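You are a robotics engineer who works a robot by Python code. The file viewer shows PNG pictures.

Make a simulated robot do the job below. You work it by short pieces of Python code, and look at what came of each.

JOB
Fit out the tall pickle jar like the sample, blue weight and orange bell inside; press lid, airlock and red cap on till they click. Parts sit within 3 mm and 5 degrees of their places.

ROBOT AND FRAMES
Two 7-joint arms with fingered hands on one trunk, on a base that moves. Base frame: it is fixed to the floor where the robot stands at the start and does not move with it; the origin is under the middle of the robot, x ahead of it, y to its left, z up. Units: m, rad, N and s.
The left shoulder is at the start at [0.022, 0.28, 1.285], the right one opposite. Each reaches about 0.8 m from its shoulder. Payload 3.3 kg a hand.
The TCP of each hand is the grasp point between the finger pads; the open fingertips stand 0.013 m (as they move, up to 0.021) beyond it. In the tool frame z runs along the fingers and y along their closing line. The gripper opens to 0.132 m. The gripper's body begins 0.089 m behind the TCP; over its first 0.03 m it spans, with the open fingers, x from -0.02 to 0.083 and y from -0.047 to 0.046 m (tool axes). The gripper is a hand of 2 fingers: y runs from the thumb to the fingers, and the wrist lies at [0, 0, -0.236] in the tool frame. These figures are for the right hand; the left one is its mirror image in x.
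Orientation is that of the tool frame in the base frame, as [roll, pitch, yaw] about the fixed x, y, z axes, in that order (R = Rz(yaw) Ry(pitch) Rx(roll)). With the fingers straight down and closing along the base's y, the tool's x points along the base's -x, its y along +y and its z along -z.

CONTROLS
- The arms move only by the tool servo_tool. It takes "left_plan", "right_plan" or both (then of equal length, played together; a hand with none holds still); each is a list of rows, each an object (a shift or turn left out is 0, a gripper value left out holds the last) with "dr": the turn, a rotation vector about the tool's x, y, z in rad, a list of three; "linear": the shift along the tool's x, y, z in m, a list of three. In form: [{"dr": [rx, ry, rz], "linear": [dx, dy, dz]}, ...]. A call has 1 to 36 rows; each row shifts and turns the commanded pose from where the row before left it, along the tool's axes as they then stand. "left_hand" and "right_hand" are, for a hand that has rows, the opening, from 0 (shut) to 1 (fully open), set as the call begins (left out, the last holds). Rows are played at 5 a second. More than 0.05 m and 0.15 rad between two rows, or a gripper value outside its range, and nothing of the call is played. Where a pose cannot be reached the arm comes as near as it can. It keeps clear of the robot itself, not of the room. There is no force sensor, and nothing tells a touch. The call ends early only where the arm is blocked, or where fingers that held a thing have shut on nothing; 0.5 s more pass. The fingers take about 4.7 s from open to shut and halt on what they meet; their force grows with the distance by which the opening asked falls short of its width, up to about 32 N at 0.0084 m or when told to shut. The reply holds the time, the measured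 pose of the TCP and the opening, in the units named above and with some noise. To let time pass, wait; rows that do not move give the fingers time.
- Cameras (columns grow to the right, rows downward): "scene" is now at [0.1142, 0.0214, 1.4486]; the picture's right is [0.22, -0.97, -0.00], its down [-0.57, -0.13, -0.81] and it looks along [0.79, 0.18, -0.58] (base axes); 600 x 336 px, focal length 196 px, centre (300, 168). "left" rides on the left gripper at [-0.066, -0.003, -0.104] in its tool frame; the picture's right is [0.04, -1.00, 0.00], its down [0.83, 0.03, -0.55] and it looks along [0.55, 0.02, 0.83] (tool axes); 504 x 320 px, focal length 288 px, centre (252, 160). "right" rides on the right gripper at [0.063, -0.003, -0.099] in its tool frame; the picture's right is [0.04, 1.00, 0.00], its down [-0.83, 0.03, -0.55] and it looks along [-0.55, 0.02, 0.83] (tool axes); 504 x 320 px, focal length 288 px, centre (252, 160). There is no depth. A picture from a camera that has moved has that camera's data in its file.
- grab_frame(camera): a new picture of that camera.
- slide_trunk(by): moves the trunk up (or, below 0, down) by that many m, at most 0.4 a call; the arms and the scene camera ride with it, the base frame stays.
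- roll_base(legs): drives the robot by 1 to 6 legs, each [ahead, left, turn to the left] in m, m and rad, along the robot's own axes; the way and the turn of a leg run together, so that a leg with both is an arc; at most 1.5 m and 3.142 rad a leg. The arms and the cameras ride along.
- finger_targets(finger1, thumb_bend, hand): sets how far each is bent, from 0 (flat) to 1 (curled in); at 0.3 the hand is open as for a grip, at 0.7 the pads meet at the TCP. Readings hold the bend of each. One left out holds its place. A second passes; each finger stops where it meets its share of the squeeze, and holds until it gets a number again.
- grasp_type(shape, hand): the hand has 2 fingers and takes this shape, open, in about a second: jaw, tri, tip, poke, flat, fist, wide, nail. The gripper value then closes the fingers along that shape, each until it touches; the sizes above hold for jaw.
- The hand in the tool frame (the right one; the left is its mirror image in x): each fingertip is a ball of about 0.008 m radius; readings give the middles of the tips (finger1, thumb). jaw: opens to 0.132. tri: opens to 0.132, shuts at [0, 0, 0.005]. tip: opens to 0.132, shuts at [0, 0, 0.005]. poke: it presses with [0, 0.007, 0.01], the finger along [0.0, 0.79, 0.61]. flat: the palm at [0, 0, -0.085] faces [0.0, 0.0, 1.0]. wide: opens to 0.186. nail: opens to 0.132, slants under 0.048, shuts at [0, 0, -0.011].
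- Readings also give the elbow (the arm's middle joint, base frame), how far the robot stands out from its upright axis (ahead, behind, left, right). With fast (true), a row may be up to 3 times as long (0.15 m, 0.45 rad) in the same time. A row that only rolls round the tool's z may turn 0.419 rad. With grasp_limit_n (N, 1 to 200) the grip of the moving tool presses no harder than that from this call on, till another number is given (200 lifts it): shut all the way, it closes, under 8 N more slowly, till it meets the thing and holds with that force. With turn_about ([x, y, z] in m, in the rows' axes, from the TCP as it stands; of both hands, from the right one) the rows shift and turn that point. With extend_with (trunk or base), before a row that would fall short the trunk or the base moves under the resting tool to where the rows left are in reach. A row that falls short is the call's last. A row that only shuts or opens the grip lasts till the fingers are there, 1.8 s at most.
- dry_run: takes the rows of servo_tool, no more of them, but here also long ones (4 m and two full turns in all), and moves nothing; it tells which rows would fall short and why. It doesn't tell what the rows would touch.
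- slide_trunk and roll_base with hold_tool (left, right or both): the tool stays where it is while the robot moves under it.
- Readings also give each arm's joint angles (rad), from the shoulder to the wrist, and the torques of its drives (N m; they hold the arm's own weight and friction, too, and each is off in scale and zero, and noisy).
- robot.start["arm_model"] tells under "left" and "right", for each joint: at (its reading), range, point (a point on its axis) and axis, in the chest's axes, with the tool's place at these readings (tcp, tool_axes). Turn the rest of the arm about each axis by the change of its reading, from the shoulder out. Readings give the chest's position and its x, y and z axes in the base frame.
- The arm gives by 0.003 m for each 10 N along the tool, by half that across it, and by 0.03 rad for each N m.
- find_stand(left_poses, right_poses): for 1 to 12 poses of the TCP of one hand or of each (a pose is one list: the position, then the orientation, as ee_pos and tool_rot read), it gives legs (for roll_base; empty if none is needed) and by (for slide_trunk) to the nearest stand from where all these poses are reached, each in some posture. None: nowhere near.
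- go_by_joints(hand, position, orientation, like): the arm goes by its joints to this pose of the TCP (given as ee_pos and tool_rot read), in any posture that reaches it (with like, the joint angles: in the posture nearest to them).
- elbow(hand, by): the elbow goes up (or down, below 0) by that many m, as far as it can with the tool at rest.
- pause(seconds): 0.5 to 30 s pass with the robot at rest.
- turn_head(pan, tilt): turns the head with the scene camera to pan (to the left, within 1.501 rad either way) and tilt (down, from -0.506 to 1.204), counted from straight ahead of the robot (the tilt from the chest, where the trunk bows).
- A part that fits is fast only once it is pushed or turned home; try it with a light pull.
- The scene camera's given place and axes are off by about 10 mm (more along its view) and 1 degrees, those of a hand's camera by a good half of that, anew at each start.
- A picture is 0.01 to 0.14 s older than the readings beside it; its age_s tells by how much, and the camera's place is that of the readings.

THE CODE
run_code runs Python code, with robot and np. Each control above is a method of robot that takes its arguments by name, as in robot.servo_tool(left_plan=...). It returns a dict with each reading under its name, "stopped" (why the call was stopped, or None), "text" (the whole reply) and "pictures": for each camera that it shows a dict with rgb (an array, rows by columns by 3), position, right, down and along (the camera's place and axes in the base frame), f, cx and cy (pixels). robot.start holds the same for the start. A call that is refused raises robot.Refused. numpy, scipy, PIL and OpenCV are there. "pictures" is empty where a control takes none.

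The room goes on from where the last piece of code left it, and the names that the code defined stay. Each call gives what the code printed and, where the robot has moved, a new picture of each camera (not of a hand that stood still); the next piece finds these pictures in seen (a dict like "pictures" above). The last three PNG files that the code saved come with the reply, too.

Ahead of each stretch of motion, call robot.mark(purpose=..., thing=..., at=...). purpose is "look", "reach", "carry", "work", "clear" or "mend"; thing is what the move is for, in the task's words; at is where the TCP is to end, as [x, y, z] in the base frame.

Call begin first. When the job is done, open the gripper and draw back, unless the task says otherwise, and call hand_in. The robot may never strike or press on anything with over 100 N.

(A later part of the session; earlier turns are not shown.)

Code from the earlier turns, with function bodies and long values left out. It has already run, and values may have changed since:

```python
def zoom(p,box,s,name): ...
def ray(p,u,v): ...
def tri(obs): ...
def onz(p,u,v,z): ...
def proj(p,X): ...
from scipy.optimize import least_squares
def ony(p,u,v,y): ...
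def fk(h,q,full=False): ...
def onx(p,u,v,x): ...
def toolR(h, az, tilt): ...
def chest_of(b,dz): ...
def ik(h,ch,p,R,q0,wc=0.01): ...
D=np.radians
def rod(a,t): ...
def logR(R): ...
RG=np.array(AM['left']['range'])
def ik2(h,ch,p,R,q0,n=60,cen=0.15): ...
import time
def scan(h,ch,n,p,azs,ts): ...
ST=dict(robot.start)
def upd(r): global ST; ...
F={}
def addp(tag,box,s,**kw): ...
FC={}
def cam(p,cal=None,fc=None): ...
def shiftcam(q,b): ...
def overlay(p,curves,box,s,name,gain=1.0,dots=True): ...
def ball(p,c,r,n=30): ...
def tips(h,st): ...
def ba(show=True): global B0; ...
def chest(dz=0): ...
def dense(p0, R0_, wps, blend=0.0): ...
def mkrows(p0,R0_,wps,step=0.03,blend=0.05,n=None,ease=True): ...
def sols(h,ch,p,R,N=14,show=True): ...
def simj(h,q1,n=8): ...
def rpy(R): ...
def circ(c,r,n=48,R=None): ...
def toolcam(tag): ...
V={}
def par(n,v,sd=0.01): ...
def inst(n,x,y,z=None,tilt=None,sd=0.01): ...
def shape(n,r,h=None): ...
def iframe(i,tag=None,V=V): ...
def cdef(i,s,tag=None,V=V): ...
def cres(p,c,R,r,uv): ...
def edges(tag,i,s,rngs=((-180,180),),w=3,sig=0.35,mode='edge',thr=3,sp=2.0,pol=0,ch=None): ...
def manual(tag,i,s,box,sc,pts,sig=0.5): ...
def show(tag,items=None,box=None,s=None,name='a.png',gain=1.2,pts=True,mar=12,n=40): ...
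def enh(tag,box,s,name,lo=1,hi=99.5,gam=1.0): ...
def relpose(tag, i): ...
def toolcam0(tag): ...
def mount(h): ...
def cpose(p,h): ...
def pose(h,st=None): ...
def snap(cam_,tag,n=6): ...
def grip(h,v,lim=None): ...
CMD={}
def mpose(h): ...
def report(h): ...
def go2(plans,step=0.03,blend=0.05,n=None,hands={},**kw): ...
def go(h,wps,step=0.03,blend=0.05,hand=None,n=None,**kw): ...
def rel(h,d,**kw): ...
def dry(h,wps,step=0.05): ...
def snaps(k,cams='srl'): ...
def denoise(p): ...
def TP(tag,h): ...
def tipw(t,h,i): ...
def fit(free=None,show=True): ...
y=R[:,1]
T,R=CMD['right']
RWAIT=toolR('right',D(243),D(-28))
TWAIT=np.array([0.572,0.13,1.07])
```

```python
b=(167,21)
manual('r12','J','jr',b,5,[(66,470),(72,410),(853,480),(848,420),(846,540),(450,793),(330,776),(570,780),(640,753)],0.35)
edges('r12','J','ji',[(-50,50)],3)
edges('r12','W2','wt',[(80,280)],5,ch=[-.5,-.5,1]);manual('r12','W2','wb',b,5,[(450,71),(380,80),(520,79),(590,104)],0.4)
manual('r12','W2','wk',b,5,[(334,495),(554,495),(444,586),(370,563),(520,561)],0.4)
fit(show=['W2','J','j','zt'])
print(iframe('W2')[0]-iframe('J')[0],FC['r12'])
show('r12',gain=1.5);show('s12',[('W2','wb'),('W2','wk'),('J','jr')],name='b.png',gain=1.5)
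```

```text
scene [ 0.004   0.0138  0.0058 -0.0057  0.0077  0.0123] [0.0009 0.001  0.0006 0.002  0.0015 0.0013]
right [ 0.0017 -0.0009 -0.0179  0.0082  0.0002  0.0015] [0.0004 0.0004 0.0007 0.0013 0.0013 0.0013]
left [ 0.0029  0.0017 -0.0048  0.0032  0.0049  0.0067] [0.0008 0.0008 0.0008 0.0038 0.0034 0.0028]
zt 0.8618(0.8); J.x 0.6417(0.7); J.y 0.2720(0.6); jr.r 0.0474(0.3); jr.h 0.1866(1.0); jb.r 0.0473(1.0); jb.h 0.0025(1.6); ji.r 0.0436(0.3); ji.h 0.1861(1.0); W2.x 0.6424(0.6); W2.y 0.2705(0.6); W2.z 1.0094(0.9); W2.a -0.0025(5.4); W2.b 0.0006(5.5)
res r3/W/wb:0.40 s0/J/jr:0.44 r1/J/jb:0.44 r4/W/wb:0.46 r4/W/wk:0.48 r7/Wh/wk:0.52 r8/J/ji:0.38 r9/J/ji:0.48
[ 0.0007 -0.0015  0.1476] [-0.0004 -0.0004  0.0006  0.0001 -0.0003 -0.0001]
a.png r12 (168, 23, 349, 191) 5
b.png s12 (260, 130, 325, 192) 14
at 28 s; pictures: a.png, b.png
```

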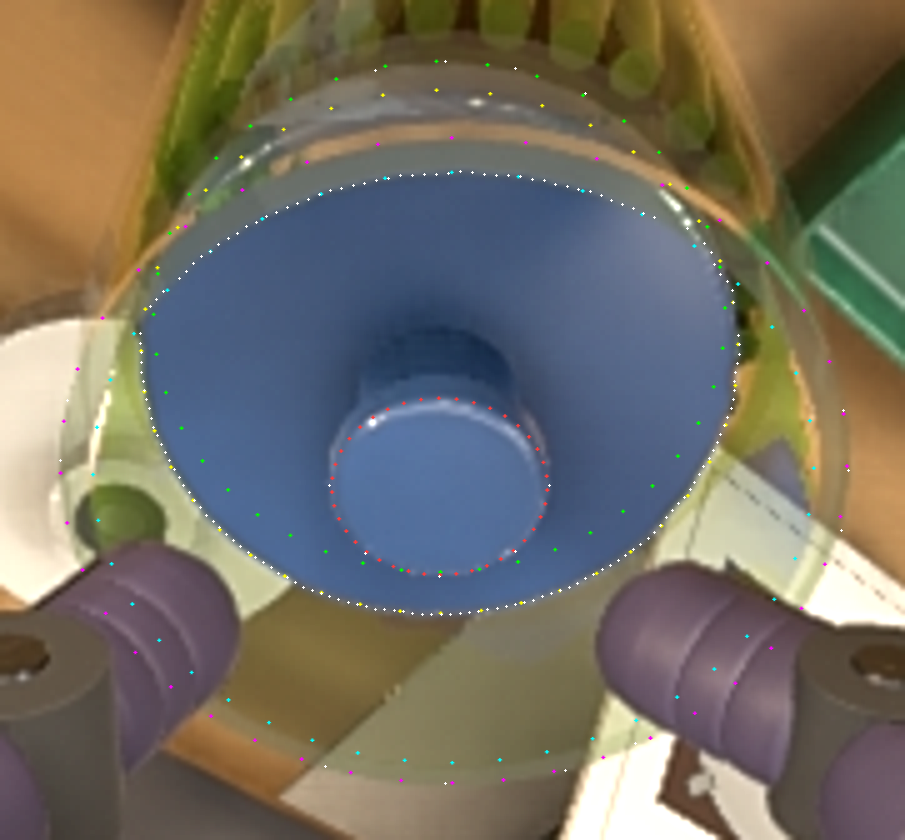

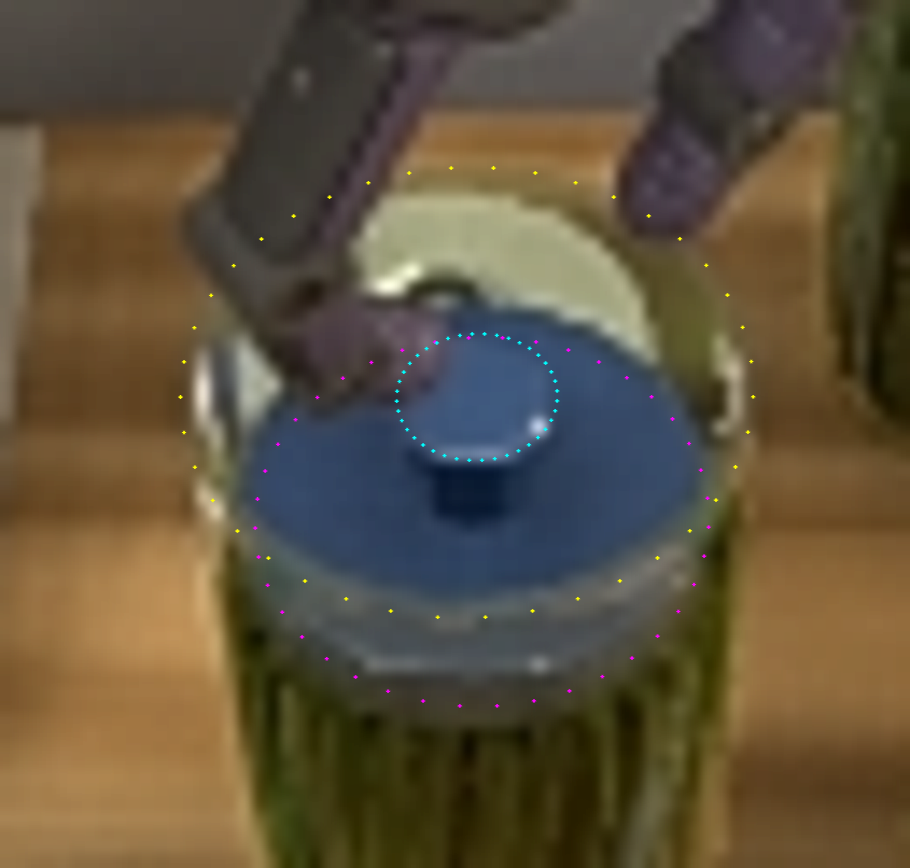

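```python
robot.mark(purpose='clear',thing='blue weight',at=TWAIT.tolist())
go('right',[(TWAIT,RWAIT)],hand=0.4,step=0.035)
snaps(13,'sr')
V['SW.x'],V['SW.y'],V['SW.z']=V['SL.x'],V['SL.y'],V['W2.z']
show('r13',[('J','jr'),('J','ji'),('W2','wb'),('W2','wt'),('W2','wk'),('SW','wb'),('SW','wt'),('SL','lb')],box=(0,60,504,320),s=3,gain=1.5)
show('r2',[('SW','wb'),('SW','wt')],name='b.png',gain=1.6)
show('r12',[('SW','wb'),('SW','wt')],name='c.png',gain=1.6)
```

```text
['right hand out of reach, approached as far as the arm can: row 6 (row 6: joint 4 at its end (1 is at the shoulder); short by 0.011 m and 0.035 rad)', "right joints allow a turn about the tool's z of: [2.094, -3.84]"]
6 rows right cmd [0.572 0.13  1.07 ] cam-cmd [ 6.  10.5  2. ] ee-cmd [ 6.2 10.6  2.1] rot [-19.1  12.6 -30.2] gap 0.0531 [0.54, 0.54] q [2.388, 0.466, -2.239, 2.52, -0.59, -0.138, 0.932] chest z 1.2854 t 29.4
a.png r13 (0, 60, 504, 320) 3
b.png r2 (300, 201, 409, 277) 9
c.png r12 (0, 81, 77, 192) 9
at 29 s; pictures: scene, right, a.png, b.png, c.png
```

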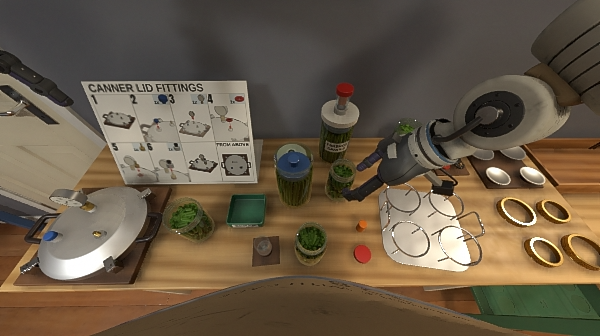

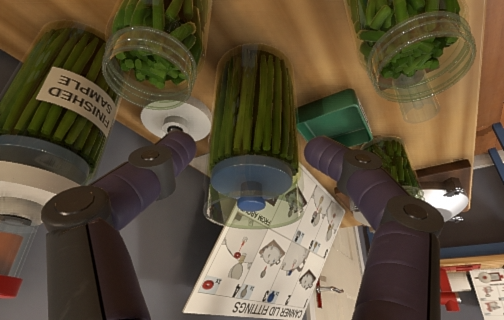

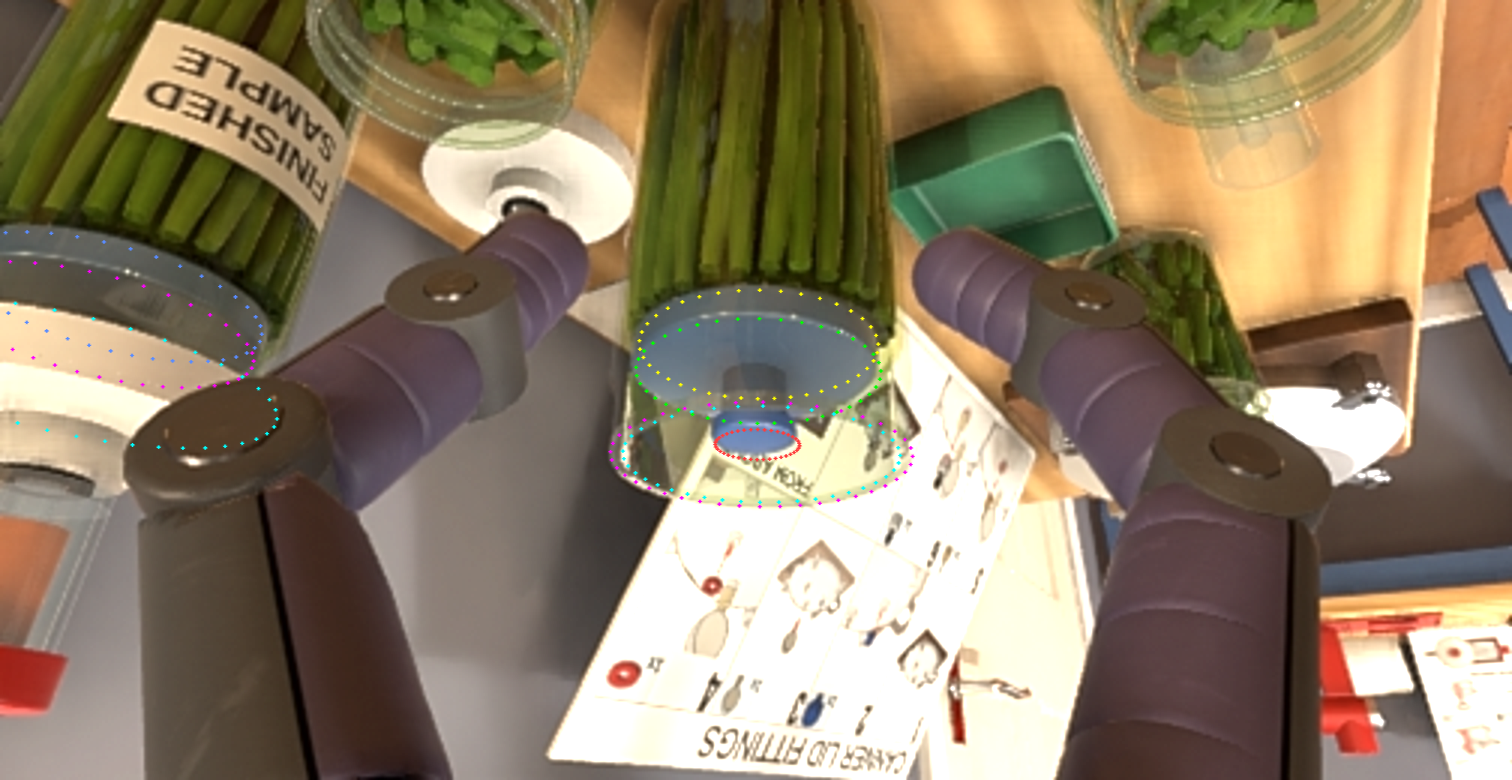

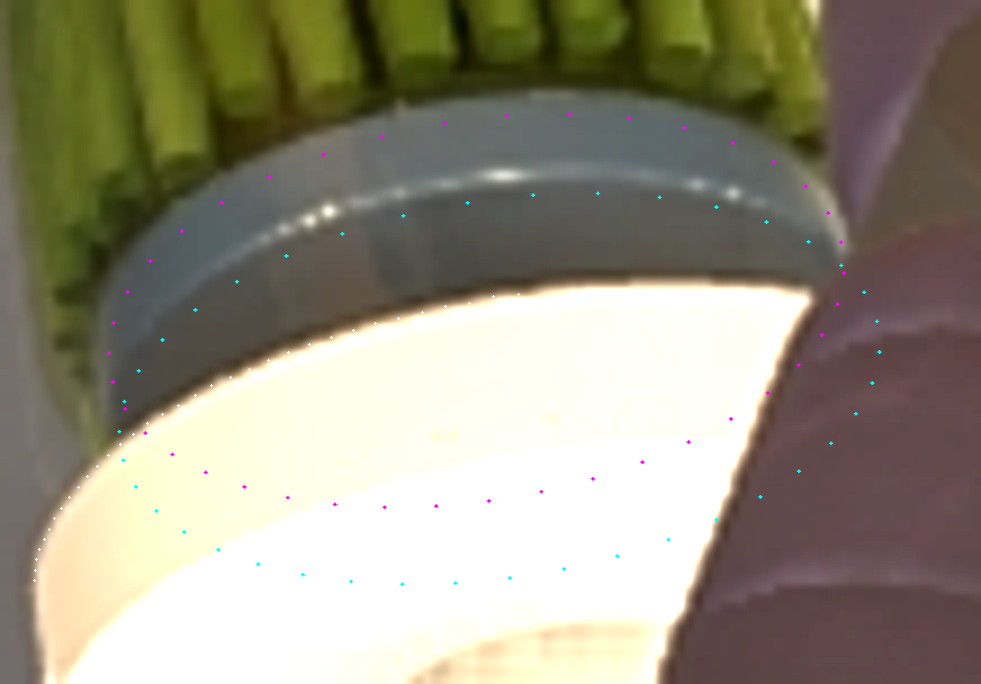

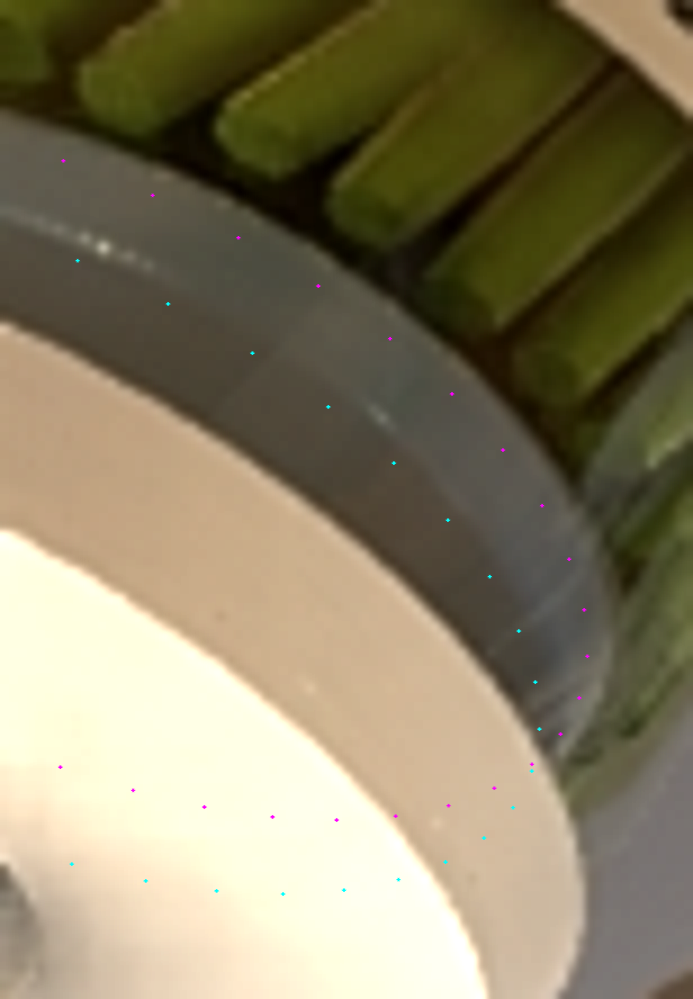

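```python
edges('r13','W2','wb',[(-70,70)],3,ch=[0,0,1]);edges('r13','SW','wb',[(-70,0)],3,ch=[0,0,1]);edges('r2','SW','wb',[(-20,60)],4,ch=[0,0,1]);edges('r12','SW','wb',[(-70,-10)],4,ch=[0,0,1])
par('SW.x',V['SL.x'],0.0005);par('SW.y',V['SL.y'],0.0005)
addp('r13',(0,60),3,signTR=(548,759),sred=(624,674),sred2=(712,584),signBL=(1036,453))
for w in(3,2):
    edges('r13','L','lt',[(70,140),(-110,-70)],w);edges('r1','L','lt',[(-170,-70)],w);edges('r12','L','lt',[(75,130)],w);edges('s1','L','lt',[(100,260)],w)
    fit(['L.'])
fit(show=['W2','J','SW','L.','zt','l'])
shape('bt',0.0175,0.028);shape('bb',0.0175,0.0155);shape('go',0.0115,0.028);shape('gi',0.006,0.028)
show('r1',[('L','lt'),('L','lb'),('L','bt'),('L','bb'),('L','go')],name='a.png')
show('r13',[('W2','wb'),('W2','wt'),('J','jr')],name='b.png',gain=1.5)
enh('r13',(0,170,70,310),7,'c.png')
```

```text
L.x 0.7841(0.2); L.y 0.2950(0.2)
res r13/L/lt:0.16 r1/L/lt:1.08 r12/L/lt:0.37 s1/L/lt:0.20
L.x 0.7844(0.2); L.y 0.2953(0.2)
res r13/L/lt:0.20 r1/L/lt:1.16 r12/L/lt:0.34 s1/L/lt:0.12
scene [ 0.0048  0.0139  0.0055 -0.0056  0.0069  0.0129] [0.0009 0.0009 0.0006 0.0019 0.0014 0.0012]
right [ 0.0016 -0.0011 -0.0183  0.0075  0.0003  0.0011] [0.0004 0.0004 0.0005 0.0012 0.0011 0.001 ]
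left [ 0.0028  0.0016 -0.005   0.0022  0.0056  0.006 ] [0.0008 0.0008 0.0008 0.0037 0.0033 0.0027]
zt 0.8607(0.7); SW.x 0.8103(0.4); SW.y 0.1573(0.4); SW.z 1.0069(0.6); lb.r 0.0520(0.2); lt.r 0.0520(0.1); lt.h 0.0157(0.2); J.x 0.6418(0.6); J.y 0.2712(0.6); L.x 0.7858(0.6); L.y 0.2955(0.5); W2.x 0.6436(0.4); W2.y 0.2707(0.4); W2.z 1.0072(0.6); W2.a 0.0018(4.6); W2.b -0.0061(4.5)
res r3/W/wb:0.41 s1/W/wb:0.39 s0/J/jr:0.46 r4/W/wb:0.47 r4/W/wk:0.49 r7/Wh/wk:0.50 r8/J/ji:0.38 r9/J/ji:0.48 r12/W2/wk:0.51
a.png r1 (415, 159, 504, 233) 11
b.png r13 (191, 142, 315, 240) 8
at 29 s; pictures: a.png, b.png, c.png
```

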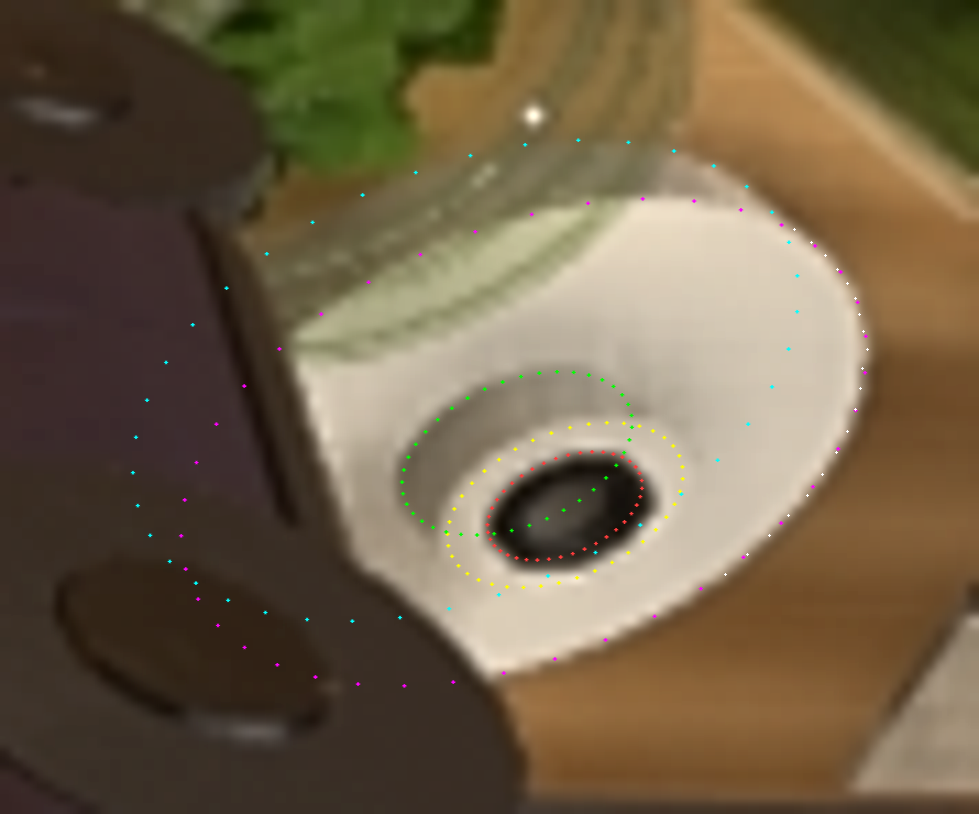

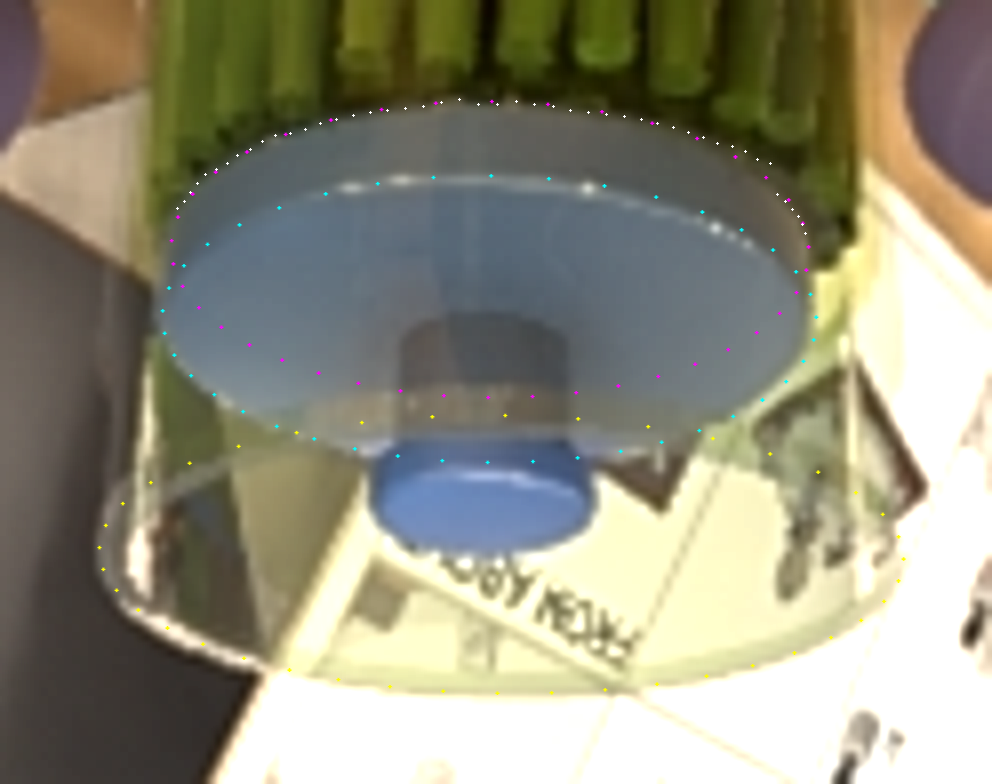

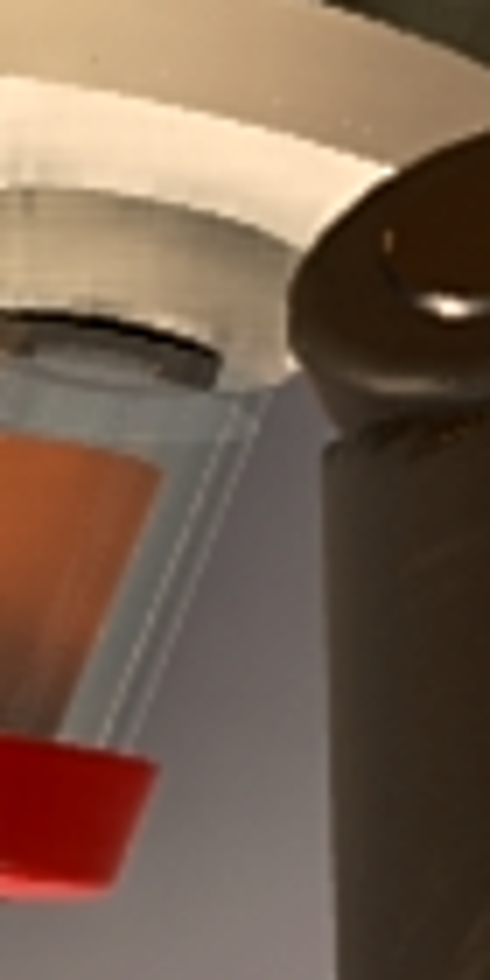

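```python
RL=toolR('left',D(-25),D(14));TL=np.array([0.62,0.41,1.20])
o=sols('left',chest(),TL,RL,N=5)
robot.mark(purpose='reach',thing='lid',at=[0.786,0.296,0.889])
try:
    r=upd(robot.go_by_joints(hand='left',position=TL.tolist(),orientation=rpy(RL),like=o[0][0].tolist()));print(r['text'])
    CMD['left']=(TL,RL);report('left');snaps(14)
except robot.Refused as e: print('refused',e)
```

```text
[ 2.47  0.41 -1.89  1.97 -1.16  0.56 -2.05] m 0.31 [0.44 0.62 1.5 ]
refused it found no way there; nothing moved
at 29 s; pictures: scene
```

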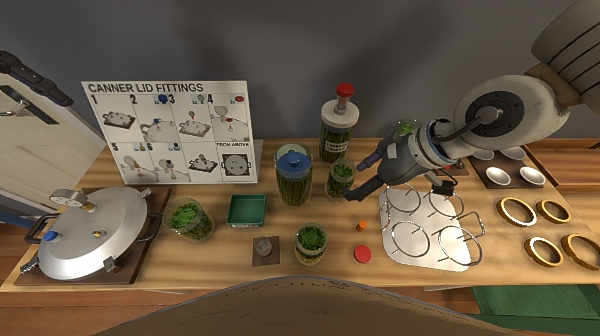

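```python
cp,cR=chest();q0=np.array(ST['left_joint angles'])
def wfk(h,q):
    T,R,pts,ax=fk(h,q,True);return cp+cR@T,cR@R,cp+pts@cR.T
def optpath(qe,N=10,mid=None):
    Q=np.linspace(q0,qe,N+2)[1:-1] if mid is None else np.r_[np.linspace(q0,mid,N//2+1)[1:],np.linspace(mid,qe,N//2+2)[1:-1]]
    def f(x):
        Q=np.r_[[q0],x.reshape(-1,7),[qe]];W=[wfk('left',q) for q in Q]
        T=np.array([w[0] for w in W]);R=np.array([w[1] for w in W])
        wall=T[:,0]+0.096*(T[:,1]-0.3)
        return np.r_[np.diff(T,axis=0).ravel()*10,np.diff(R,axis=0).ravel()*1.2,np.diff(Q,axis=0).ravel()*0.6,np.maximum(0,1.08-T[:,2])*40,np.maximum(0,wall-0.70)*40]
    s=least_squares(f,np.clip(Q,RG[:,0]+.031,RG[:,1]-.031).ravel(),bounds=(np.tile(RG[:,0]+.03,N),np.tile(RG[:,1]-.03,N)),max_nfev=25)
    print('cost',s.cost)
    Q=np.r_[[q0],s.x.reshape(-1,7),[qe]]
    for q in Q:
        T,R,P_=wfk('left',q);print(np.round(q,2),np.round(T,2),np.round(R[:,2],2),np.round(-R[:,0],2),np.round(P_[3],2))
    return Q
TL=np.array([0.67,0.39,1.11])
o=sols('left',chest(),TL,RL,N=5)
t0=time.time();Q=optpath(o[0][0],mid=np.array([0.9,0.2,0,1.3,0,-1.9,-0.5]));print(time.time()-t0)
```

```text
[ 2.19  0.3  -1.95  1.84 -1.1   0.31 -2.1 ] m 0.36 [0.5  0.6  1.44]
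cost 8.695676029191704
[ 2.53 -0.27  1.87  1.7   1.46  0.9  -1.34] [0.56 0.66 1.24] [-0. -0. -1.] [ 1.    0.09 -0.  ] [0.44 0.48 1.52]
[ 2.17 -0.37  1.58  1.55  1.44  0.71 -1.69] [0.6  0.73 1.22] [-0.08  0.33 -0.94] [ 0.96 -0.23 -0.16] [0.51 0.46 1.44]
[ 1.76 -0.37  1.16  1.45  1.44  0.4  -1.97] [0.63 0.79 1.2 ] [-0.07  0.61 -0.79] [ 0.79 -0.45 -0.42] [0.55 0.46 1.35]
[ 0.84 -0.37  0.21  1.89  1.44 -0.09 -2.14] [0.65 0.78 1.18] [ 0.18  0.93 -0.31] [ 0.52 -0.36 -0.78] [0.49 0.43 1.12]
[ 0.31 -0.12 -0.24  2.22  1.33 -0.27 -2.24] [0.66 0.73 1.18] [ 0.51  0.86 -0.  ] [ 0.23 -0.14 -0.96] [0.38 0.48 1.02]
[ 0.01  0.34 -0.52  2.39  1.23 -0.39 -2.21] [0.66 0.68 1.17] [0.81 0.57 0.14] [ 0.02  0.22 -0.98] [0.28 0.6  1.01]
[-0.05  0.89 -0.72  2.48  1.11 -0.47 -2.13] [0.67 0.62 1.16] [0.97 0.19 0.12] [-0.03  0.61 -0.79] [0.25 0.72 1.09]
[ 0.22  1.35 -1.01  2.46  0.81 -0.44 -1.97] [0.67 0.57 1.15] [ 0.98 -0.18 -0.01] [ 0.16  0.89 -0.43] [0.27 0.79 1.2 ]
[ 0.78  1.49 -1.23  2.38  0.17 -0.3  -1.87] [0.68 0.52 1.14] [ 0.86 -0.46 -0.21] [ 0.47  0.88 -0.03] [0.28 0.8  1.26]
[ 1.41  1.32 -1.44  2.27 -0.5  -0.12 -1.89] [0.68 0.47 1.12] [ 0.64 -0.6  -0.48] [0.76 0.59 0.28] [0.34 0.79 1.27]
[ 1.91  0.89 -1.7   2.09 -0.94  0.07 -1.96] [0.68 0.43 1.11] [ 0.38 -0.47 -0.79] [0.92 0.09 0.39] [0.44 0.74 1.35]
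[ 2.19  0.3  -1.95  1.84 -1.1   0.31 -2.1 ] [0.67 0.39 1.11] [ 0.22 -0.1  -0.97] [ 0.88 -0.41  0.24] [0.5  0.6  1.44]
3.826977014541626
at 29 s; pictures: none, as the robot has not moved
```

```python
qe=Q[-1]
def f(m):
    Qs=np.r_[np.linspace(q0,m,8),np.linspace(m,qe,8)[1:]];W=[wfk('left',q) for q in Qs]
    T=np.array([w[0] for w in W]);R=np.array([w[1] for w in W]);E=np.array([w[2][3] for w in W]);wall=T[:,0]+0.096*(T[:,1]-0.3)
    return np.r_[np.diff(T,axis=0).ravel()*10,np.diff(R,axis=0).ravel()*1.0,np.diff(Qs,axis=0).ravel()*0.5,np.maximum(0,1.09-T[:,2])*60,np.maximum(0,wall-0.70)*60,np.maximum(0,1.04-E[:,2])*40]
s=least_squares(f,Q[5],bounds=(RG[:,0]+.1,RG[:,1]-.1));qm=s.x
for q in np.r_[np.linspace(q0,qm,8),np.linspace(qm,qe,8)[1:]]:
    T,R,P_=wfk('left',q);print(np.round(q,2),np.round(T,2),np.round(R[:,2],2),np.round(-R[:,0],2),np.round(P_[3],2))
dry('left',[wfk('left',q)[:2] for q in Q[1:]]+[(np.array([.76,.315,1.06]),RL),(np.array([.786,.296,.889]),RL)],0.06)
```

```text
[ 2.53 -0.27  1.87  1.7   1.46  0.9  -1.34] [0.56 0.66 1.24] [-0. -0. -1.] [ 1.    0.09 -0.  ] [0.44 0.48 1.52]
[ 2.49 -0.16  1.34  1.8   1.45  1.01 -1.49] [0.42 0.76 1.29] [-0.09  0.12 -0.99] [ 0.88  0.48 -0.02] [0.44 0.51 1.52]
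[ 2.45 -0.05  0.8   1.9   1.43  1.12 -1.64] [0.28 0.76 1.33] [-0.2   0.16 -0.97] [0.6  0.8  0.01] [0.44 0.53 1.52]
[ 2.42  0.05  0.27  2.01  1.42  1.22 -1.79] [0.18 0.69 1.36] [-0.29  0.16 -0.94] [0.24 0.97 0.08] [0.44 0.55 1.52]
[ 2.38  0.16 -0.26  2.11  1.41  1.33 -1.95] [0.15 0.59 1.38] [-0.37  0.17 -0.91] [-0.12  0.97  0.23] [0.44 0.57 1.51]
[ 2.34  0.27 -0.8   2.21  1.39  1.44 -2.1 ] [0.17 0.52 1.37] [-0.47  0.22 -0.85] [-0.38  0.82  0.43] [0.45 0.59 1.5 ]
[ 2.3   0.38 -1.33  2.31  1.38  1.54 -2.25] [0.22 0.48 1.35] [-0.64  0.28 -0.72] [-0.49  0.58  0.66] [0.46 0.61 1.48]
[ 2.26  0.49 -1.87  2.41  1.37  1.65 -2.4 ] [0.25 0.49 1.33] [-0.84  0.28 -0.47] [-0.39  0.31  0.87] [0.47 0.64 1.45]
[ 2.25  0.46 -1.88  2.33  1.01  1.46 -2.36] [0.25 0.42 1.34] [-0.93  0.1  -0.37] [-0.38 -0.1   0.92] [0.47 0.64 1.45]
[ 2.24  0.43 -1.89  2.25  0.66  1.27 -2.32] [0.27 0.34 1.33] [-0.93 -0.16 -0.35] [-0.24 -0.47  0.85] [0.48 0.63 1.45]
[ 2.23  0.41 -1.9   2.17  0.31  1.08 -2.27] [0.33 0.27 1.29] [-0.81 -0.41 -0.42] [-0.   -0.72  0.69] [0.48 0.62 1.45]
[ 2.22  0.38 -1.91  2.08 -0.04  0.88 -2.23] [0.41 0.23 1.23] [-0.59 -0.57 -0.58] [ 0.28 -0.81  0.51] [0.49 0.62 1.45]
[ 2.21  0.36 -1.92  2.   -0.4   0.69 -2.19] [0.51 0.24 1.17] [-0.3  -0.57 -0.76] [ 0.55 -0.76  0.35] [0.49 0.61 1.44]
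[ 2.2   0.33 -1.93  1.92 -0.75  0.5  -2.15] [0.6  0.3  1.13] [-0.01 -0.41 -0.91] [ 0.76 -0.6   0.26] [0.49 0.6  1.44]
[ 2.19  0.3  -1.95  1.84 -1.1   0.31 -2.1 ] [0.67 0.39 1.11] [ 0.22 -0.1  -0.97] [ 0.88 -0.41  0.24] [0.5  0.6  1.44]
36 left hand would fall short: row 4, 6, 7, 8, 9, 10, 11, 12, 13, 14, 15, 16, 17, 18, 19, 20, 21, 22, 23, 24, 25, 29, 30, 31, 32, 33, 34, 35, 36 (row 4: the arm would meet the robot's body; short by 0.034 m and 0.209 rad; another posture of the arm reaches the last pose; with extend_with the robot looks for a place from which the rows are in reach)
left fingertips at the last pose, as now bent (base frame): [[0.817, 0.362, 0.886], [0.754, 0.227, 0.886]]
at 29 s; pictures: scene
```

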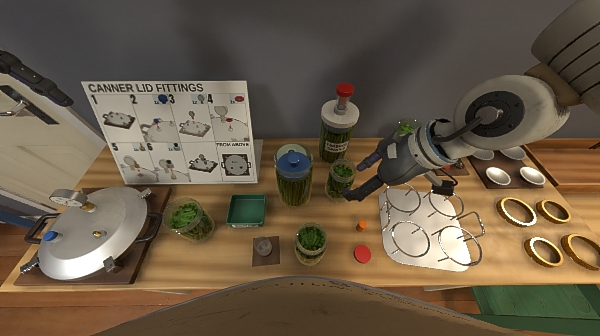

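```python
def seq(ms,n=6):
    K=[q0]+list(np.reshape(ms,(-1,7)))+[qe]
    return np.r_[[q0],np.concatenate([np.linspace(a,b,n+1)[1:] for a,b in zip(K[:-1],K[1:])])]
def f(m):
    Qs=seq(m);W=[wfk('left',q) for q in Qs]
    T=np.array([w[0] for w in W]);R=np.array([w[1] for w in W]);E=np.array([w[2][3] for w in W]);wall=T[:,0]+0.096*(T[:,1]-0.3)
    return np.r_[np.diff(T,axis=0).ravel()*10,np.diff(R,axis=0).ravel()*1.0,np.diff(Qs,axis=0).ravel()*0.5,np.maximum(0,1.10-T[:,2])*60,np.maximum(0,wall-0.69)*60,np.maximum(0,0.48-T[:,0])*60,np.maximum(0,1.04-E[:,2])*40]
lo=RG[:,0]+.08;hi=RG[:,1]-.08;lo[1]=-0.25
for m0 in (Q[4],np.r_[Q[4],Q[8]]):
    k=len(m0)//7
    s=least_squares(f,np.clip(m0,np.tile(lo+.01,k),np.tile(hi-.01,k)),bounds=(np.tile(lo,k),np.tile(hi,k)),max_nfev=40);print(s.cost)
    for q in seq(s.x):
        T,R,P_=wfk('left',q);print(np.round(q,2),np.round(T,2),np.round(R[:,2],2),np.round(-R[:,0],2),np.round(P_[3],2))
    if k==1:qm1=s.x
    else:qm2=s.x
```

```text
18.511002318546257
[ 2.53 -0.27  1.87  1.7   1.46  0.9  -1.34] [0.56 0.66 1.24] [-0. -0. -1.] [ 1.    0.09 -0.  ] [0.44 0.48 1.52]
[ 2.25 -0.27  1.41  1.57  1.45  0.93 -1.38] [0.5  0.77 1.28] [-0.25  0.35 -0.9 ] [ 0.94  0.32 -0.13] [0.49 0.48 1.47]
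[ 1.98 -0.26  0.95  1.44  1.44  0.96 -1.41] [0.46 0.82 1.37] [-0.52  0.62 -0.58] [ 0.83  0.51 -0.2 ] [0.53 0.48 1.41]
[ 1.7  -0.26  0.49  1.31  1.42  0.99 -1.45] [0.48 0.79 1.48] [-0.67  0.74 -0.07] [ 0.73  0.65 -0.2 ] [0.55 0.48 1.35]
[ 1.42 -0.26  0.03  1.18  1.41  1.02 -1.48] [0.56 0.68 1.54] [-0.59  0.65  0.47] [ 0.68  0.72 -0.13] [0.55 0.47 1.27]
[ 1.15 -0.25 -0.43  1.05  1.4   1.05 -1.52] [0.65 0.52 1.51] [-0.33  0.37  0.87] [ 0.7   0.71 -0.04] [0.54 0.45 1.19]
[ 0.87 -0.25 -0.9   0.92  1.39  1.08 -1.56] [0.69 0.34 1.39] [-0.03 -0.02  1.  ] [0.8  0.59 0.04] [0.49 0.44 1.12]
[ 1.09 -0.16 -1.07  1.07  0.97  0.95 -1.65] [0.67 0.25 1.46] [-0.16 -0.29  0.94] [0.94 0.26 0.24] [0.53 0.47 1.16]
[ 1.31 -0.07 -1.25  1.23  0.56  0.82 -1.74] [0.62 0.14 1.47] [-0.3  -0.63  0.71] [ 0.94 -0.05  0.35] [0.55 0.49 1.22]
[ 1.53  0.03 -1.42  1.38  0.14  0.69 -1.83] [0.58 0.07 1.38] [-0.37 -0.89  0.26] [ 0.89 -0.26  0.36] [0.56 0.52 1.28]
[ 1.75  0.12 -1.6   1.53 -0.27  0.57 -1.92] [0.58 0.08 1.25] [-0.27 -0.91 -0.31] [ 0.87 -0.37  0.33] [0.55 0.54 1.34]
[ 1.97  0.21 -1.77  1.69 -0.69  0.44 -2.01] [0.63 0.2  1.14] [-0.03 -0.62 -0.78] [ 0.86 -0.41  0.29] [0.53 0.57 1.39]
[ 2.19  0.3  -1.95  1.84 -1.1   0.31 -2.1 ] [0.67 0.39 1.11] [ 0.22 -0.1  -0.97] [ 0.88 -0.41  0.24] [0.5  0.6  1.44]
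7.124147566364538
[ 2.53 -0.27  1.87  1.7   1.46  0.9  -1.34] [0.56 0.66 1.24] [-0. -0. -1.] [ 1.    0.09 -0.  ] [0.44 0.48 1.52]
[ 2.29 -0.27  1.68  1.58  1.45  1.01 -1.24] [0.52 0.72 1.23] [-0.29  0.2  -0.94] [ 0.93  0.29 -0.23] [0.49 0.48 1.47]
[ 2.05 -0.26  1.49  1.46  1.44  1.12 -1.14] [0.49 0.77 1.25] [-0.56  0.37 -0.74] [ 0.8   0.48 -0.37] [0.52 0.49 1.42]
[ 1.82 -0.26  1.29  1.33  1.42  1.23 -1.04] [0.48 0.8  1.28] [-0.76  0.5  -0.42] [ 0.65  0.65 -0.4 ] [0.55 0.49 1.36]
[ 1.58 -0.26  1.1   1.21  1.41  1.34 -0.94] [0.5  0.8  1.31] [-0.82  0.58 -0.03] [ 0.55  0.76 -0.33] [0.56 0.49 1.3 ]
[ 1.34 -0.25  0.9   1.09  1.4   1.45 -0.83] [0.54 0.78 1.33] [-0.72  0.59  0.37] [ 0.55  0.81 -0.23] [0.55 0.49 1.23]
[ 1.1  -0.25  0.71  0.97  1.39  1.56 -0.73] [0.6  0.74 1.32] [-0.48  0.53  0.7 ] [ 0.63  0.76 -0.15] [0.53 0.48 1.17]
[ 1.01 -0.01  0.55  1.03  0.92  1.58 -1.1 ] [0.58 0.77 1.38] [-0.51  0.22  0.83] [0.55 0.83 0.11] [0.52 0.55 1.15]
[ 0.92  0.24  0.39  1.09  0.46  1.6  -1.46] [0.58 0.75 1.42] [-0.46 -0.1   0.88] [0.52 0.77 0.36] [0.5  0.61 1.13]
[ 0.83  0.48  0.23  1.15  0.    1.62 -1.83] [0.59 0.71 1.43] [-0.36 -0.39  0.85] [0.58 0.62 0.53] [0.46 0.67 1.13]
[ 0.74  0.72  0.07  1.21 -0.46  1.64 -2.19] [0.59 0.66 1.41] [-0.23 -0.62  0.75] [0.7  0.43 0.57] [0.41 0.72 1.14]
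[ 0.65  0.97 -0.1   1.27 -0.92  1.66 -2.56] [0.58 0.64 1.35] [-0.09 -0.78  0.62] [0.85 0.27 0.45] [0.37 0.76 1.17]
[ 0.56  1.21 -0.26  1.33 -1.39  1.68 -2.92] [0.56 0.63 1.29] [ 0.07 -0.89  0.46] [0.96 0.19 0.21] [0.32 0.79 1.21]
[ 0.84  1.06 -0.54  1.42 -1.34  1.45 -2.79] [0.58 0.54 1.25] [-0.08 -0.96  0.28] [ 0.99 -0.04  0.15] [0.37 0.77 1.2 ]
[ 1.11  0.91 -0.82  1.5  -1.29  1.23 -2.65] [0.59 0.44 1.22] [-0.24 -0.97  0.03] [ 0.97 -0.24  0.1 ] [0.43 0.74 1.21]
[ 1.38  0.76 -1.1   1.59 -1.24  1.   -2.51] [0.59 0.37 1.18] [-0.34 -0.89 -0.31] [ 0.92 -0.38  0.06] [0.47 0.71 1.25]
[ 1.65  0.61 -1.38  1.67 -1.2   0.77 -2.38] [0.59 0.34 1.14] [-0.3  -0.7  -0.65] [ 0.9  -0.43  0.05] [0.51 0.68 1.31]
[ 1.92  0.45 -1.66  1.75 -1.15  0.54 -2.24] [0.62 0.34 1.11] [-0.1  -0.42 -0.9 ] [ 0.9  -0.43  0.1 ] [0.51 0.64 1.37]
[ 2.19  0.3  -1.95  1.84 -1.1   0.31 -2.1 ] [0.67 0.39 1.11] [ 0.22 -0.1  -0.97] [ 0.88 -0.41  0.24] [0.5  0.6  1.44]
at 29 s; pictures: none, as the robot has not moved
```

```python
def handpts(gap):
    P_=[];yb=gap/2+0.008
    for sg in(1,-1):
        K=np.array([[0,yb,.005,.008],[0,min(yb+.016,0.04+yb*0.45),-.012,.009],[0,0.04+yb*0.36,-.045,.012],[0,.035,-.085,.012]]);K[:,1]*=sg
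        for a,b in zip(K[:-1],K[1:]):P_+=list(np.linspace(a,b,5))
    for z in(-.105,-.125):
        for y_ in(-.027,0,.027):P_.append([0,y_,z,.023])
    for z in(-.145,-.16,-.175):P_.append([0,0,z,.042])
    for z in(-.2,-.236):P_.append([0,0,z,.052])
    P_+=[[.066,-.003,-.105,.022],[.045,0,-.125,.018],[.06,0,-.135,.015]]
    return np.array(P_)
CYL={'J':(0.6418,0.2712,.0475,1.048),'S':(.8103,.1573,.052,1.053),'Sc':(.8103,.1573,.025,1.125),'j1':(.4845,.2183,.042,.98),'j2':(.6687,.1408,.04,.98),'j3':(.8476,-.0807,.042,.975)}
def clear(T,R,gap,extra=None,skip=()):
    H=handpts(gap);X=T+H[:,:3]@R.T;r=H[:,3]
    if extra is not None:X=np.r_[X,extra[:,:3]];r=np.r_[r,extra[:,3]]
    o={}
    for n,(x,y_,rr,zt) in CYL.items():
        dr=np.hypot(X[:,0]-x,X[:,1]-y_)-rr;dz=X[:,2]-zt
        o[n]=(np.where((dr>0)&(dz>0),np.hypot(dr,dz),np.maximum(dr,dz))-r).min()
    o['wall']=(0.8775-0.096*(X[:,1]-0.3)-X[:,0]-r).min()
    dy=0.3965+0.07*(X[:,0]-0.676)-X[:,1];dn=-(X[:,0]-0.676+0.096*(X[:,1]-.4))*0.888+(X[:,2]-0.86)*0.46;dn=np.maximum(dn,X[:,2]-1.13)
    o['sign']=(np.where((dy>0)&(dn>0),np.hypot(dy,dn),np.maximum(dy,dn))-r).min()
    return {k:round(float(v),3) for k,v in o.items() if v<0.04 and k not in skip}
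LG=np.array([V['L.x'],V['L.y'],0.889])
for az in(-30,-20,-10,45,55,65):
    for t in(-5,0,5,10):
        print(az,t,clear(LG,toolR('right',D(180+az),D(-t)),0.055))
for az in(10,25,40):
    for t in(0,5,10): print('far',az,t,clear(LG,toolR('right',D(az),D(t)),0.055))
```

```text
-30 -5 {'J': 0.037, 'S': 0.033, 'wall': 0.023}
-30 0 {'J': 0.032}
-30 5 {'J': 0.028}
-30 10 {'J': 0.025}
-20 -5 {'J': 0.029, 'S': 0.031, 'wall': 0.021}
-20 0 {'J': 0.023, 'S': 0.034}
-20 5 {'J': 0.017, 'S': 0.037}
-20 10 {'J': 0.012, 'S': 0.04}
-10 -5 {'J': 0.024, 'S': 0.027, 'wall': 0.02}
-10 0 {'J': 0.016, 'S': 0.029}
-10 5 {'J': 0.008, 'S': 0.031}
-10 10 {'J': 0.002, 'S': 0.033}
45 -5 {'J': 0.038, 'wall': 0.024}
45 0 {'J': 0.033, 'S': 0.038}
45 5 {'J': 0.029, 'S': 0.035}
45 10 {'J': 0.025, 'S': 0.027}
55 -5 {'S': 0.031, 'wall': 0.027}
55 0 {'S': 0.028, 'wall': 0.04}
55 5 {'S': 0.025}
55 10 {'J': 0.034, 'S': 0.022, 'Sc': 0.038}
65 -5 {'S': 0.023, 'wall': 0.03}
65 0 {'S': 0.018, 'wall': 0.034}
65 5 {'S': 0.013, 'wall': 0.036}
65 10 {'J': 0.038, 'S': 0.01, 'Sc': 0.032, 'wall': 0.038}
far 10 0 {'S': 0.024, 'wall': 0.004}
far 10 5 {'J': 0.039, 'S': 0.024, 'wall': 0.014}
far 10 10 {'J': 0.022, 'S': 0.024, 'wall': 0.024}
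far 25 0 {'S': 0.026, 'wall': 0.009}
far 25 5 {'J': 0.039, 'S': 0.025, 'wall': 0.018}
far 25 10 {'J': 0.024, 'S': 0.024, 'wall': 0.027}
far 40 0 {'S': 0.034, 'wall': 0.017}
far 40 5 {'S': 0.031, 'wall': 0.025}
far 40 10 {'J': 0.028, 'S': 0.029, 'wall': 0.033}
at 29 s; pictures: none, as the robot has not moved
```

```python
qs=[1.8,0.2,-2.0,1.4,-1.1,0.2,0.8]
def mg(ch,p,az,t):
    r=ik2('right',ch,p,toolR('right',D(180+az),D(-t)),qs,n=50);return ('%.2f'%r[2] if r[1]<0.001 else ' x  '),r
for y_ in(0.33,0.37,0.41,0.45):
    b=(0.2716-0.093*(y_-0.2274)-0.004,y_,0.093)
    for dz in(-0.04,0,0.04,0.1,0.18):
        ch=chest_of(b,dz)
        print(y_,dz,'lid',[mg(ch,LG,48,t)[0] for t in(0,5,10)],'lidp',mg(ch,[.642,.271,1.1],48,5)[0],'air',[mg(ch,[.473,.331,.94],75,t)[0] for t in(0,10)],'airup',[mg(ch,[.48,.331,1.03],75,t)[0] for t in(0,10)],'airp',[mg(ch,[.642,.271,1.17],45,t)[0] for t in(0,10)],'bell',[mg(ch,[.552,.081,.89],45,t)[0] for t in(0,10)],'cap',[mg(ch,[.482,.082,.875],80,t)[0] for t in(0,10)],'up',mg(ch,[.58,.14,1.05],60,0)[0])
```

```text
0.33 -0.04 lid [' x  ', '0.10', '0.28'] lidp 0.34 air ['0.18', '0.29'] airup ['0.27', '0.26'] airp ['0.29', '0.32'] bell ['0.20', '0.08'] cap [' x  ', ' x  '] up 0.27
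0.33 0 lid [' x  ', ' x  ', '0.22'] lidp 0.34 air ['0.16', '0.28'] airup ['0.23', '0.26'] airp ['0.30', '0.34'] bell ['0.26', '0.18'] cap ['0.08', '0.06'] up 0.26
0.33 0.04 lid [' x  ', ' x  ', '0.15'] lidp 0.35 air ['0.15', '0.29'] airup ['0.19', '0.29'] airp ['0.32', '0.35'] bell ['0.29', '0.30'] cap ['0.22', '0.20'] up 0.27
0.33 0.1 lid [' x  ', ' x  ', ' x  '] lidp 0.34 air ['0.17', '0.31'] airup ['0.17', '0.30'] airp ['0.33', '0.36'] bell ['0.36', '0.50'] cap ['0.37', '0.42'] up 0.29
0.33 0.18 lid [' x  ', ' x  ', ' x  '] lidp 0.34 air ['0.23', '0.38'] airup ['0.18', '0.31'] airp ['0.32', '0.36'] bell ['0.55', '0.81'] cap ['0.64', '0.75'] up 0.30
0.37 -0.04 lid [' x  ', '0.25', '0.34'] lidp 0.32 air ['0.29', '0.15'] airup ['0.30', '0.12'] airp ['0.26', '0.29'] bell ['0.21', '0.11'] cap [' x  ', ' x  '] up 0.23
0.37 0 lid [' x  ', '0.20', '0.38'] lidp 0.33 air ['0.27', '0.21'] airup ['0.30', '0.13'] airp ['0.29', '0.32'] bell ['0.25', '0.21'] cap ['0.09', '0.10'] up 0.23
0.37 0.04 lid [' x  ', '0.00', '0.31'] lidp 0.33 air ['0.27', '0.30'] airup ['0.31', '0.16'] airp ['0.30', '0.33'] bell ['0.29', '0.33'] cap ['0.22', '0.23'] up 0.25
0.37 0.1 lid [' x  ', ' x  ', ' x  '] lidp 0.33 air ['0.27', '0.32'] airup ['0.28', '0.25'] airp ['0.32', '0.35'] bell ['0.40', '0.52'] cap ['0.44', '0.44'] up 0.26
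0.37 0.18 lid [' x  ', ' x  ', ' x  '] lidp 0.33 air ['0.27', '0.41'] airup ['0.28', '0.33'] airp ['0.32', '0.35'] bell ['0.60', '0.83'] cap ['0.72', '0.77'] up 0.29
0.41 -0.04 lid ['0.08', '0.29', '0.35'] lidp 0.29 air ['0.19', '0.03'] airup ['0.17', '0.01'] airp ['0.24', '0.26'] bell ['0.19', '0.17'] cap ['0.00', '0.05'] up 0.18
0.41 0 lid [' x  ', '0.34', '0.38'] lidp 0.30 air ['0.25', '0.10'] airup ['0.17', '0.01'] airp ['0.26', '0.29'] bell ['0.24', '0.26'] cap ['0.12', '0.16'] up 0.20
0.41 0.04 lid [' x  ', '0.24', '0.43'] lidp 0.31 air ['0.31', '0.19'] airup ['0.20', '0.04'] airp ['0.28', '0.31'] bell ['0.31', '0.37'] cap ['0.26', '0.28'] up 0.21
0.41 0.1 lid [' x  ', ' x  ', '0.22'] lidp 0.32 air ['0.28', '0.33'] airup ['0.29', '0.14'] airp ['0.30', '0.32'] bell ['0.44', '0.56'] cap ['0.47', '0.49'] up 0.23
0.41 0.18 lid [' x  ', ' x  ', ' x  '] lidp 0.33 air ['0.29', '0.44'] airup ['0.29', '0.33'] airp ['0.30', '0.33'] bell ['0.65', '0.83'] cap ['0.79', '0.81'] up 0.28
0.45 -0.04 lid ['0.25', '0.29', '0.35'] lidp 0.26 air ['0.07', ' x  '] airup ['0.05', ' x  '] airp ['0.20', '0.23'] bell ['0.16', '0.26'] cap ['0.07', '0.14'] up 0.12
0.45 0 lid ['0.11', '0.32', '0.39'] lidp 0.27 air ['0.14', '0.01'] airup ['0.05', ' x  '] airp ['0.23', '0.25'] bell ['0.24', '0.34'] cap ['0.19', '0.24'] up 0.14
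0.45 0.04 lid [' x  ', '0.39', '0.44'] lidp 0.29 air ['0.23', '0.11'] airup ['0.08', ' x  '] airp ['0.25', '0.27'] bell ['0.33', '0.44'] cap ['0.31', '0.36'] up 0.16
0.45 0.1 lid [' x  ', ' x  ', '0.34'] lidp 0.30 air ['0.28', '0.30'] airup ['0.18', '0.05'] airp ['0.27', '0.29'] bell ['0.48', '0.62'] cap ['0.52', '0.56'] up 0.20
0.45 0.18 lid [' x  ', ' x  ', ' x  '] lidp 0.32 air ['0.30', '0.49'] airup ['0.29', '0.28'] airp ['0.28', '0.31'] bell ['0.69', '0.83'] cap ['0.81', '0.82'] up 0.28
at 29 s; pictures: none, as the robot has not moved
```

```python
T,R=mpose('right');dv=rod([0,0,1],0.093)@[-0.008,0.16,0]
cl=[clear(T+dv*u,R,0.053) for u in np.linspace(0,1,9)];print(cl)
assert min(min(c.values(),default=1) for c in cl)>0.01
robot.mark(purpose='reach',thing='lid',at=LG.tolist())
r=upd(robot.roll_base(legs=[[-0.008,0.16,0.0]]));print(r['text'])
for h in('left','right'):CMD[h]=mpose(h)
snaps(14)
zoom(F['s14'],(200,60,520,300),4,'a.png')
```

```text
[{}, {}, {}, {}, {'J': 0.029}, {'J': 0.019}, {'J': 0.013}, {'J': 0.012}, {'J': 0.014}]
t: 30.9
left_ee_pos: [0.5414, 0.8113, 1.2428]
left_tool_rot: [3.136, -0.001, -3.046]
left_finger_gap: 0.1318
left_shape: jaw
left_bend: [0.3, 0.3]
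left_fingertips: [[0.0001, 0.0742, 0.0055], [-0.0001, -0.0751, 0.0053]]
left_joint angles: [2.534, -0.274, 1.873, 1.703, 1.463, 0.901, -1.335]
left_joint torques: [9.6, -0.24, -3.08, -2.82, -0.13, -0.08, 0.04]
left_elbow: [0.4219, 0.6321, 1.5179]
right_ee_pos: [0.5564, 0.2942, 1.0725]
right_tool_rot: [3.134, 0.466, -2.076]
right_finger_gap: 0.0531
right_shape: jaw
right_bend: [0.54, 0.54]
right_fingertips: [[-0.0003, 0.0339, 0.0058], [-0.0002, -0.0351, 0.0037]]
right_joint angles: [2.386, 0.473, -2.239, 2.52, -0.593, -0.133, 0.929]
right_joint torques: [9.2, -0.67, 3.84, -2.21, 0.53, -0.2, -0.03]
right_elbow: [0.5058, 0.014, 1.4665]
trunk travel left (down, up): [-0.566, 0.195]
robot x, y, heading: [0.2499, 0.3831, 0.096]
stands out: [0.424, 0.294, 0.479, 0.468]
chest position: [0.2528, 0.3835, 1.2842]
chest axes: [[0.9953, 0.0957, -0.0114], [-0.0957, 0.9954, 0.0022], [0.0116, -0.0011, 0.9999]]
head pan, tilt: [-0.002, 0.948]
at 31 s; pictures: scene, right, left, a.png
```

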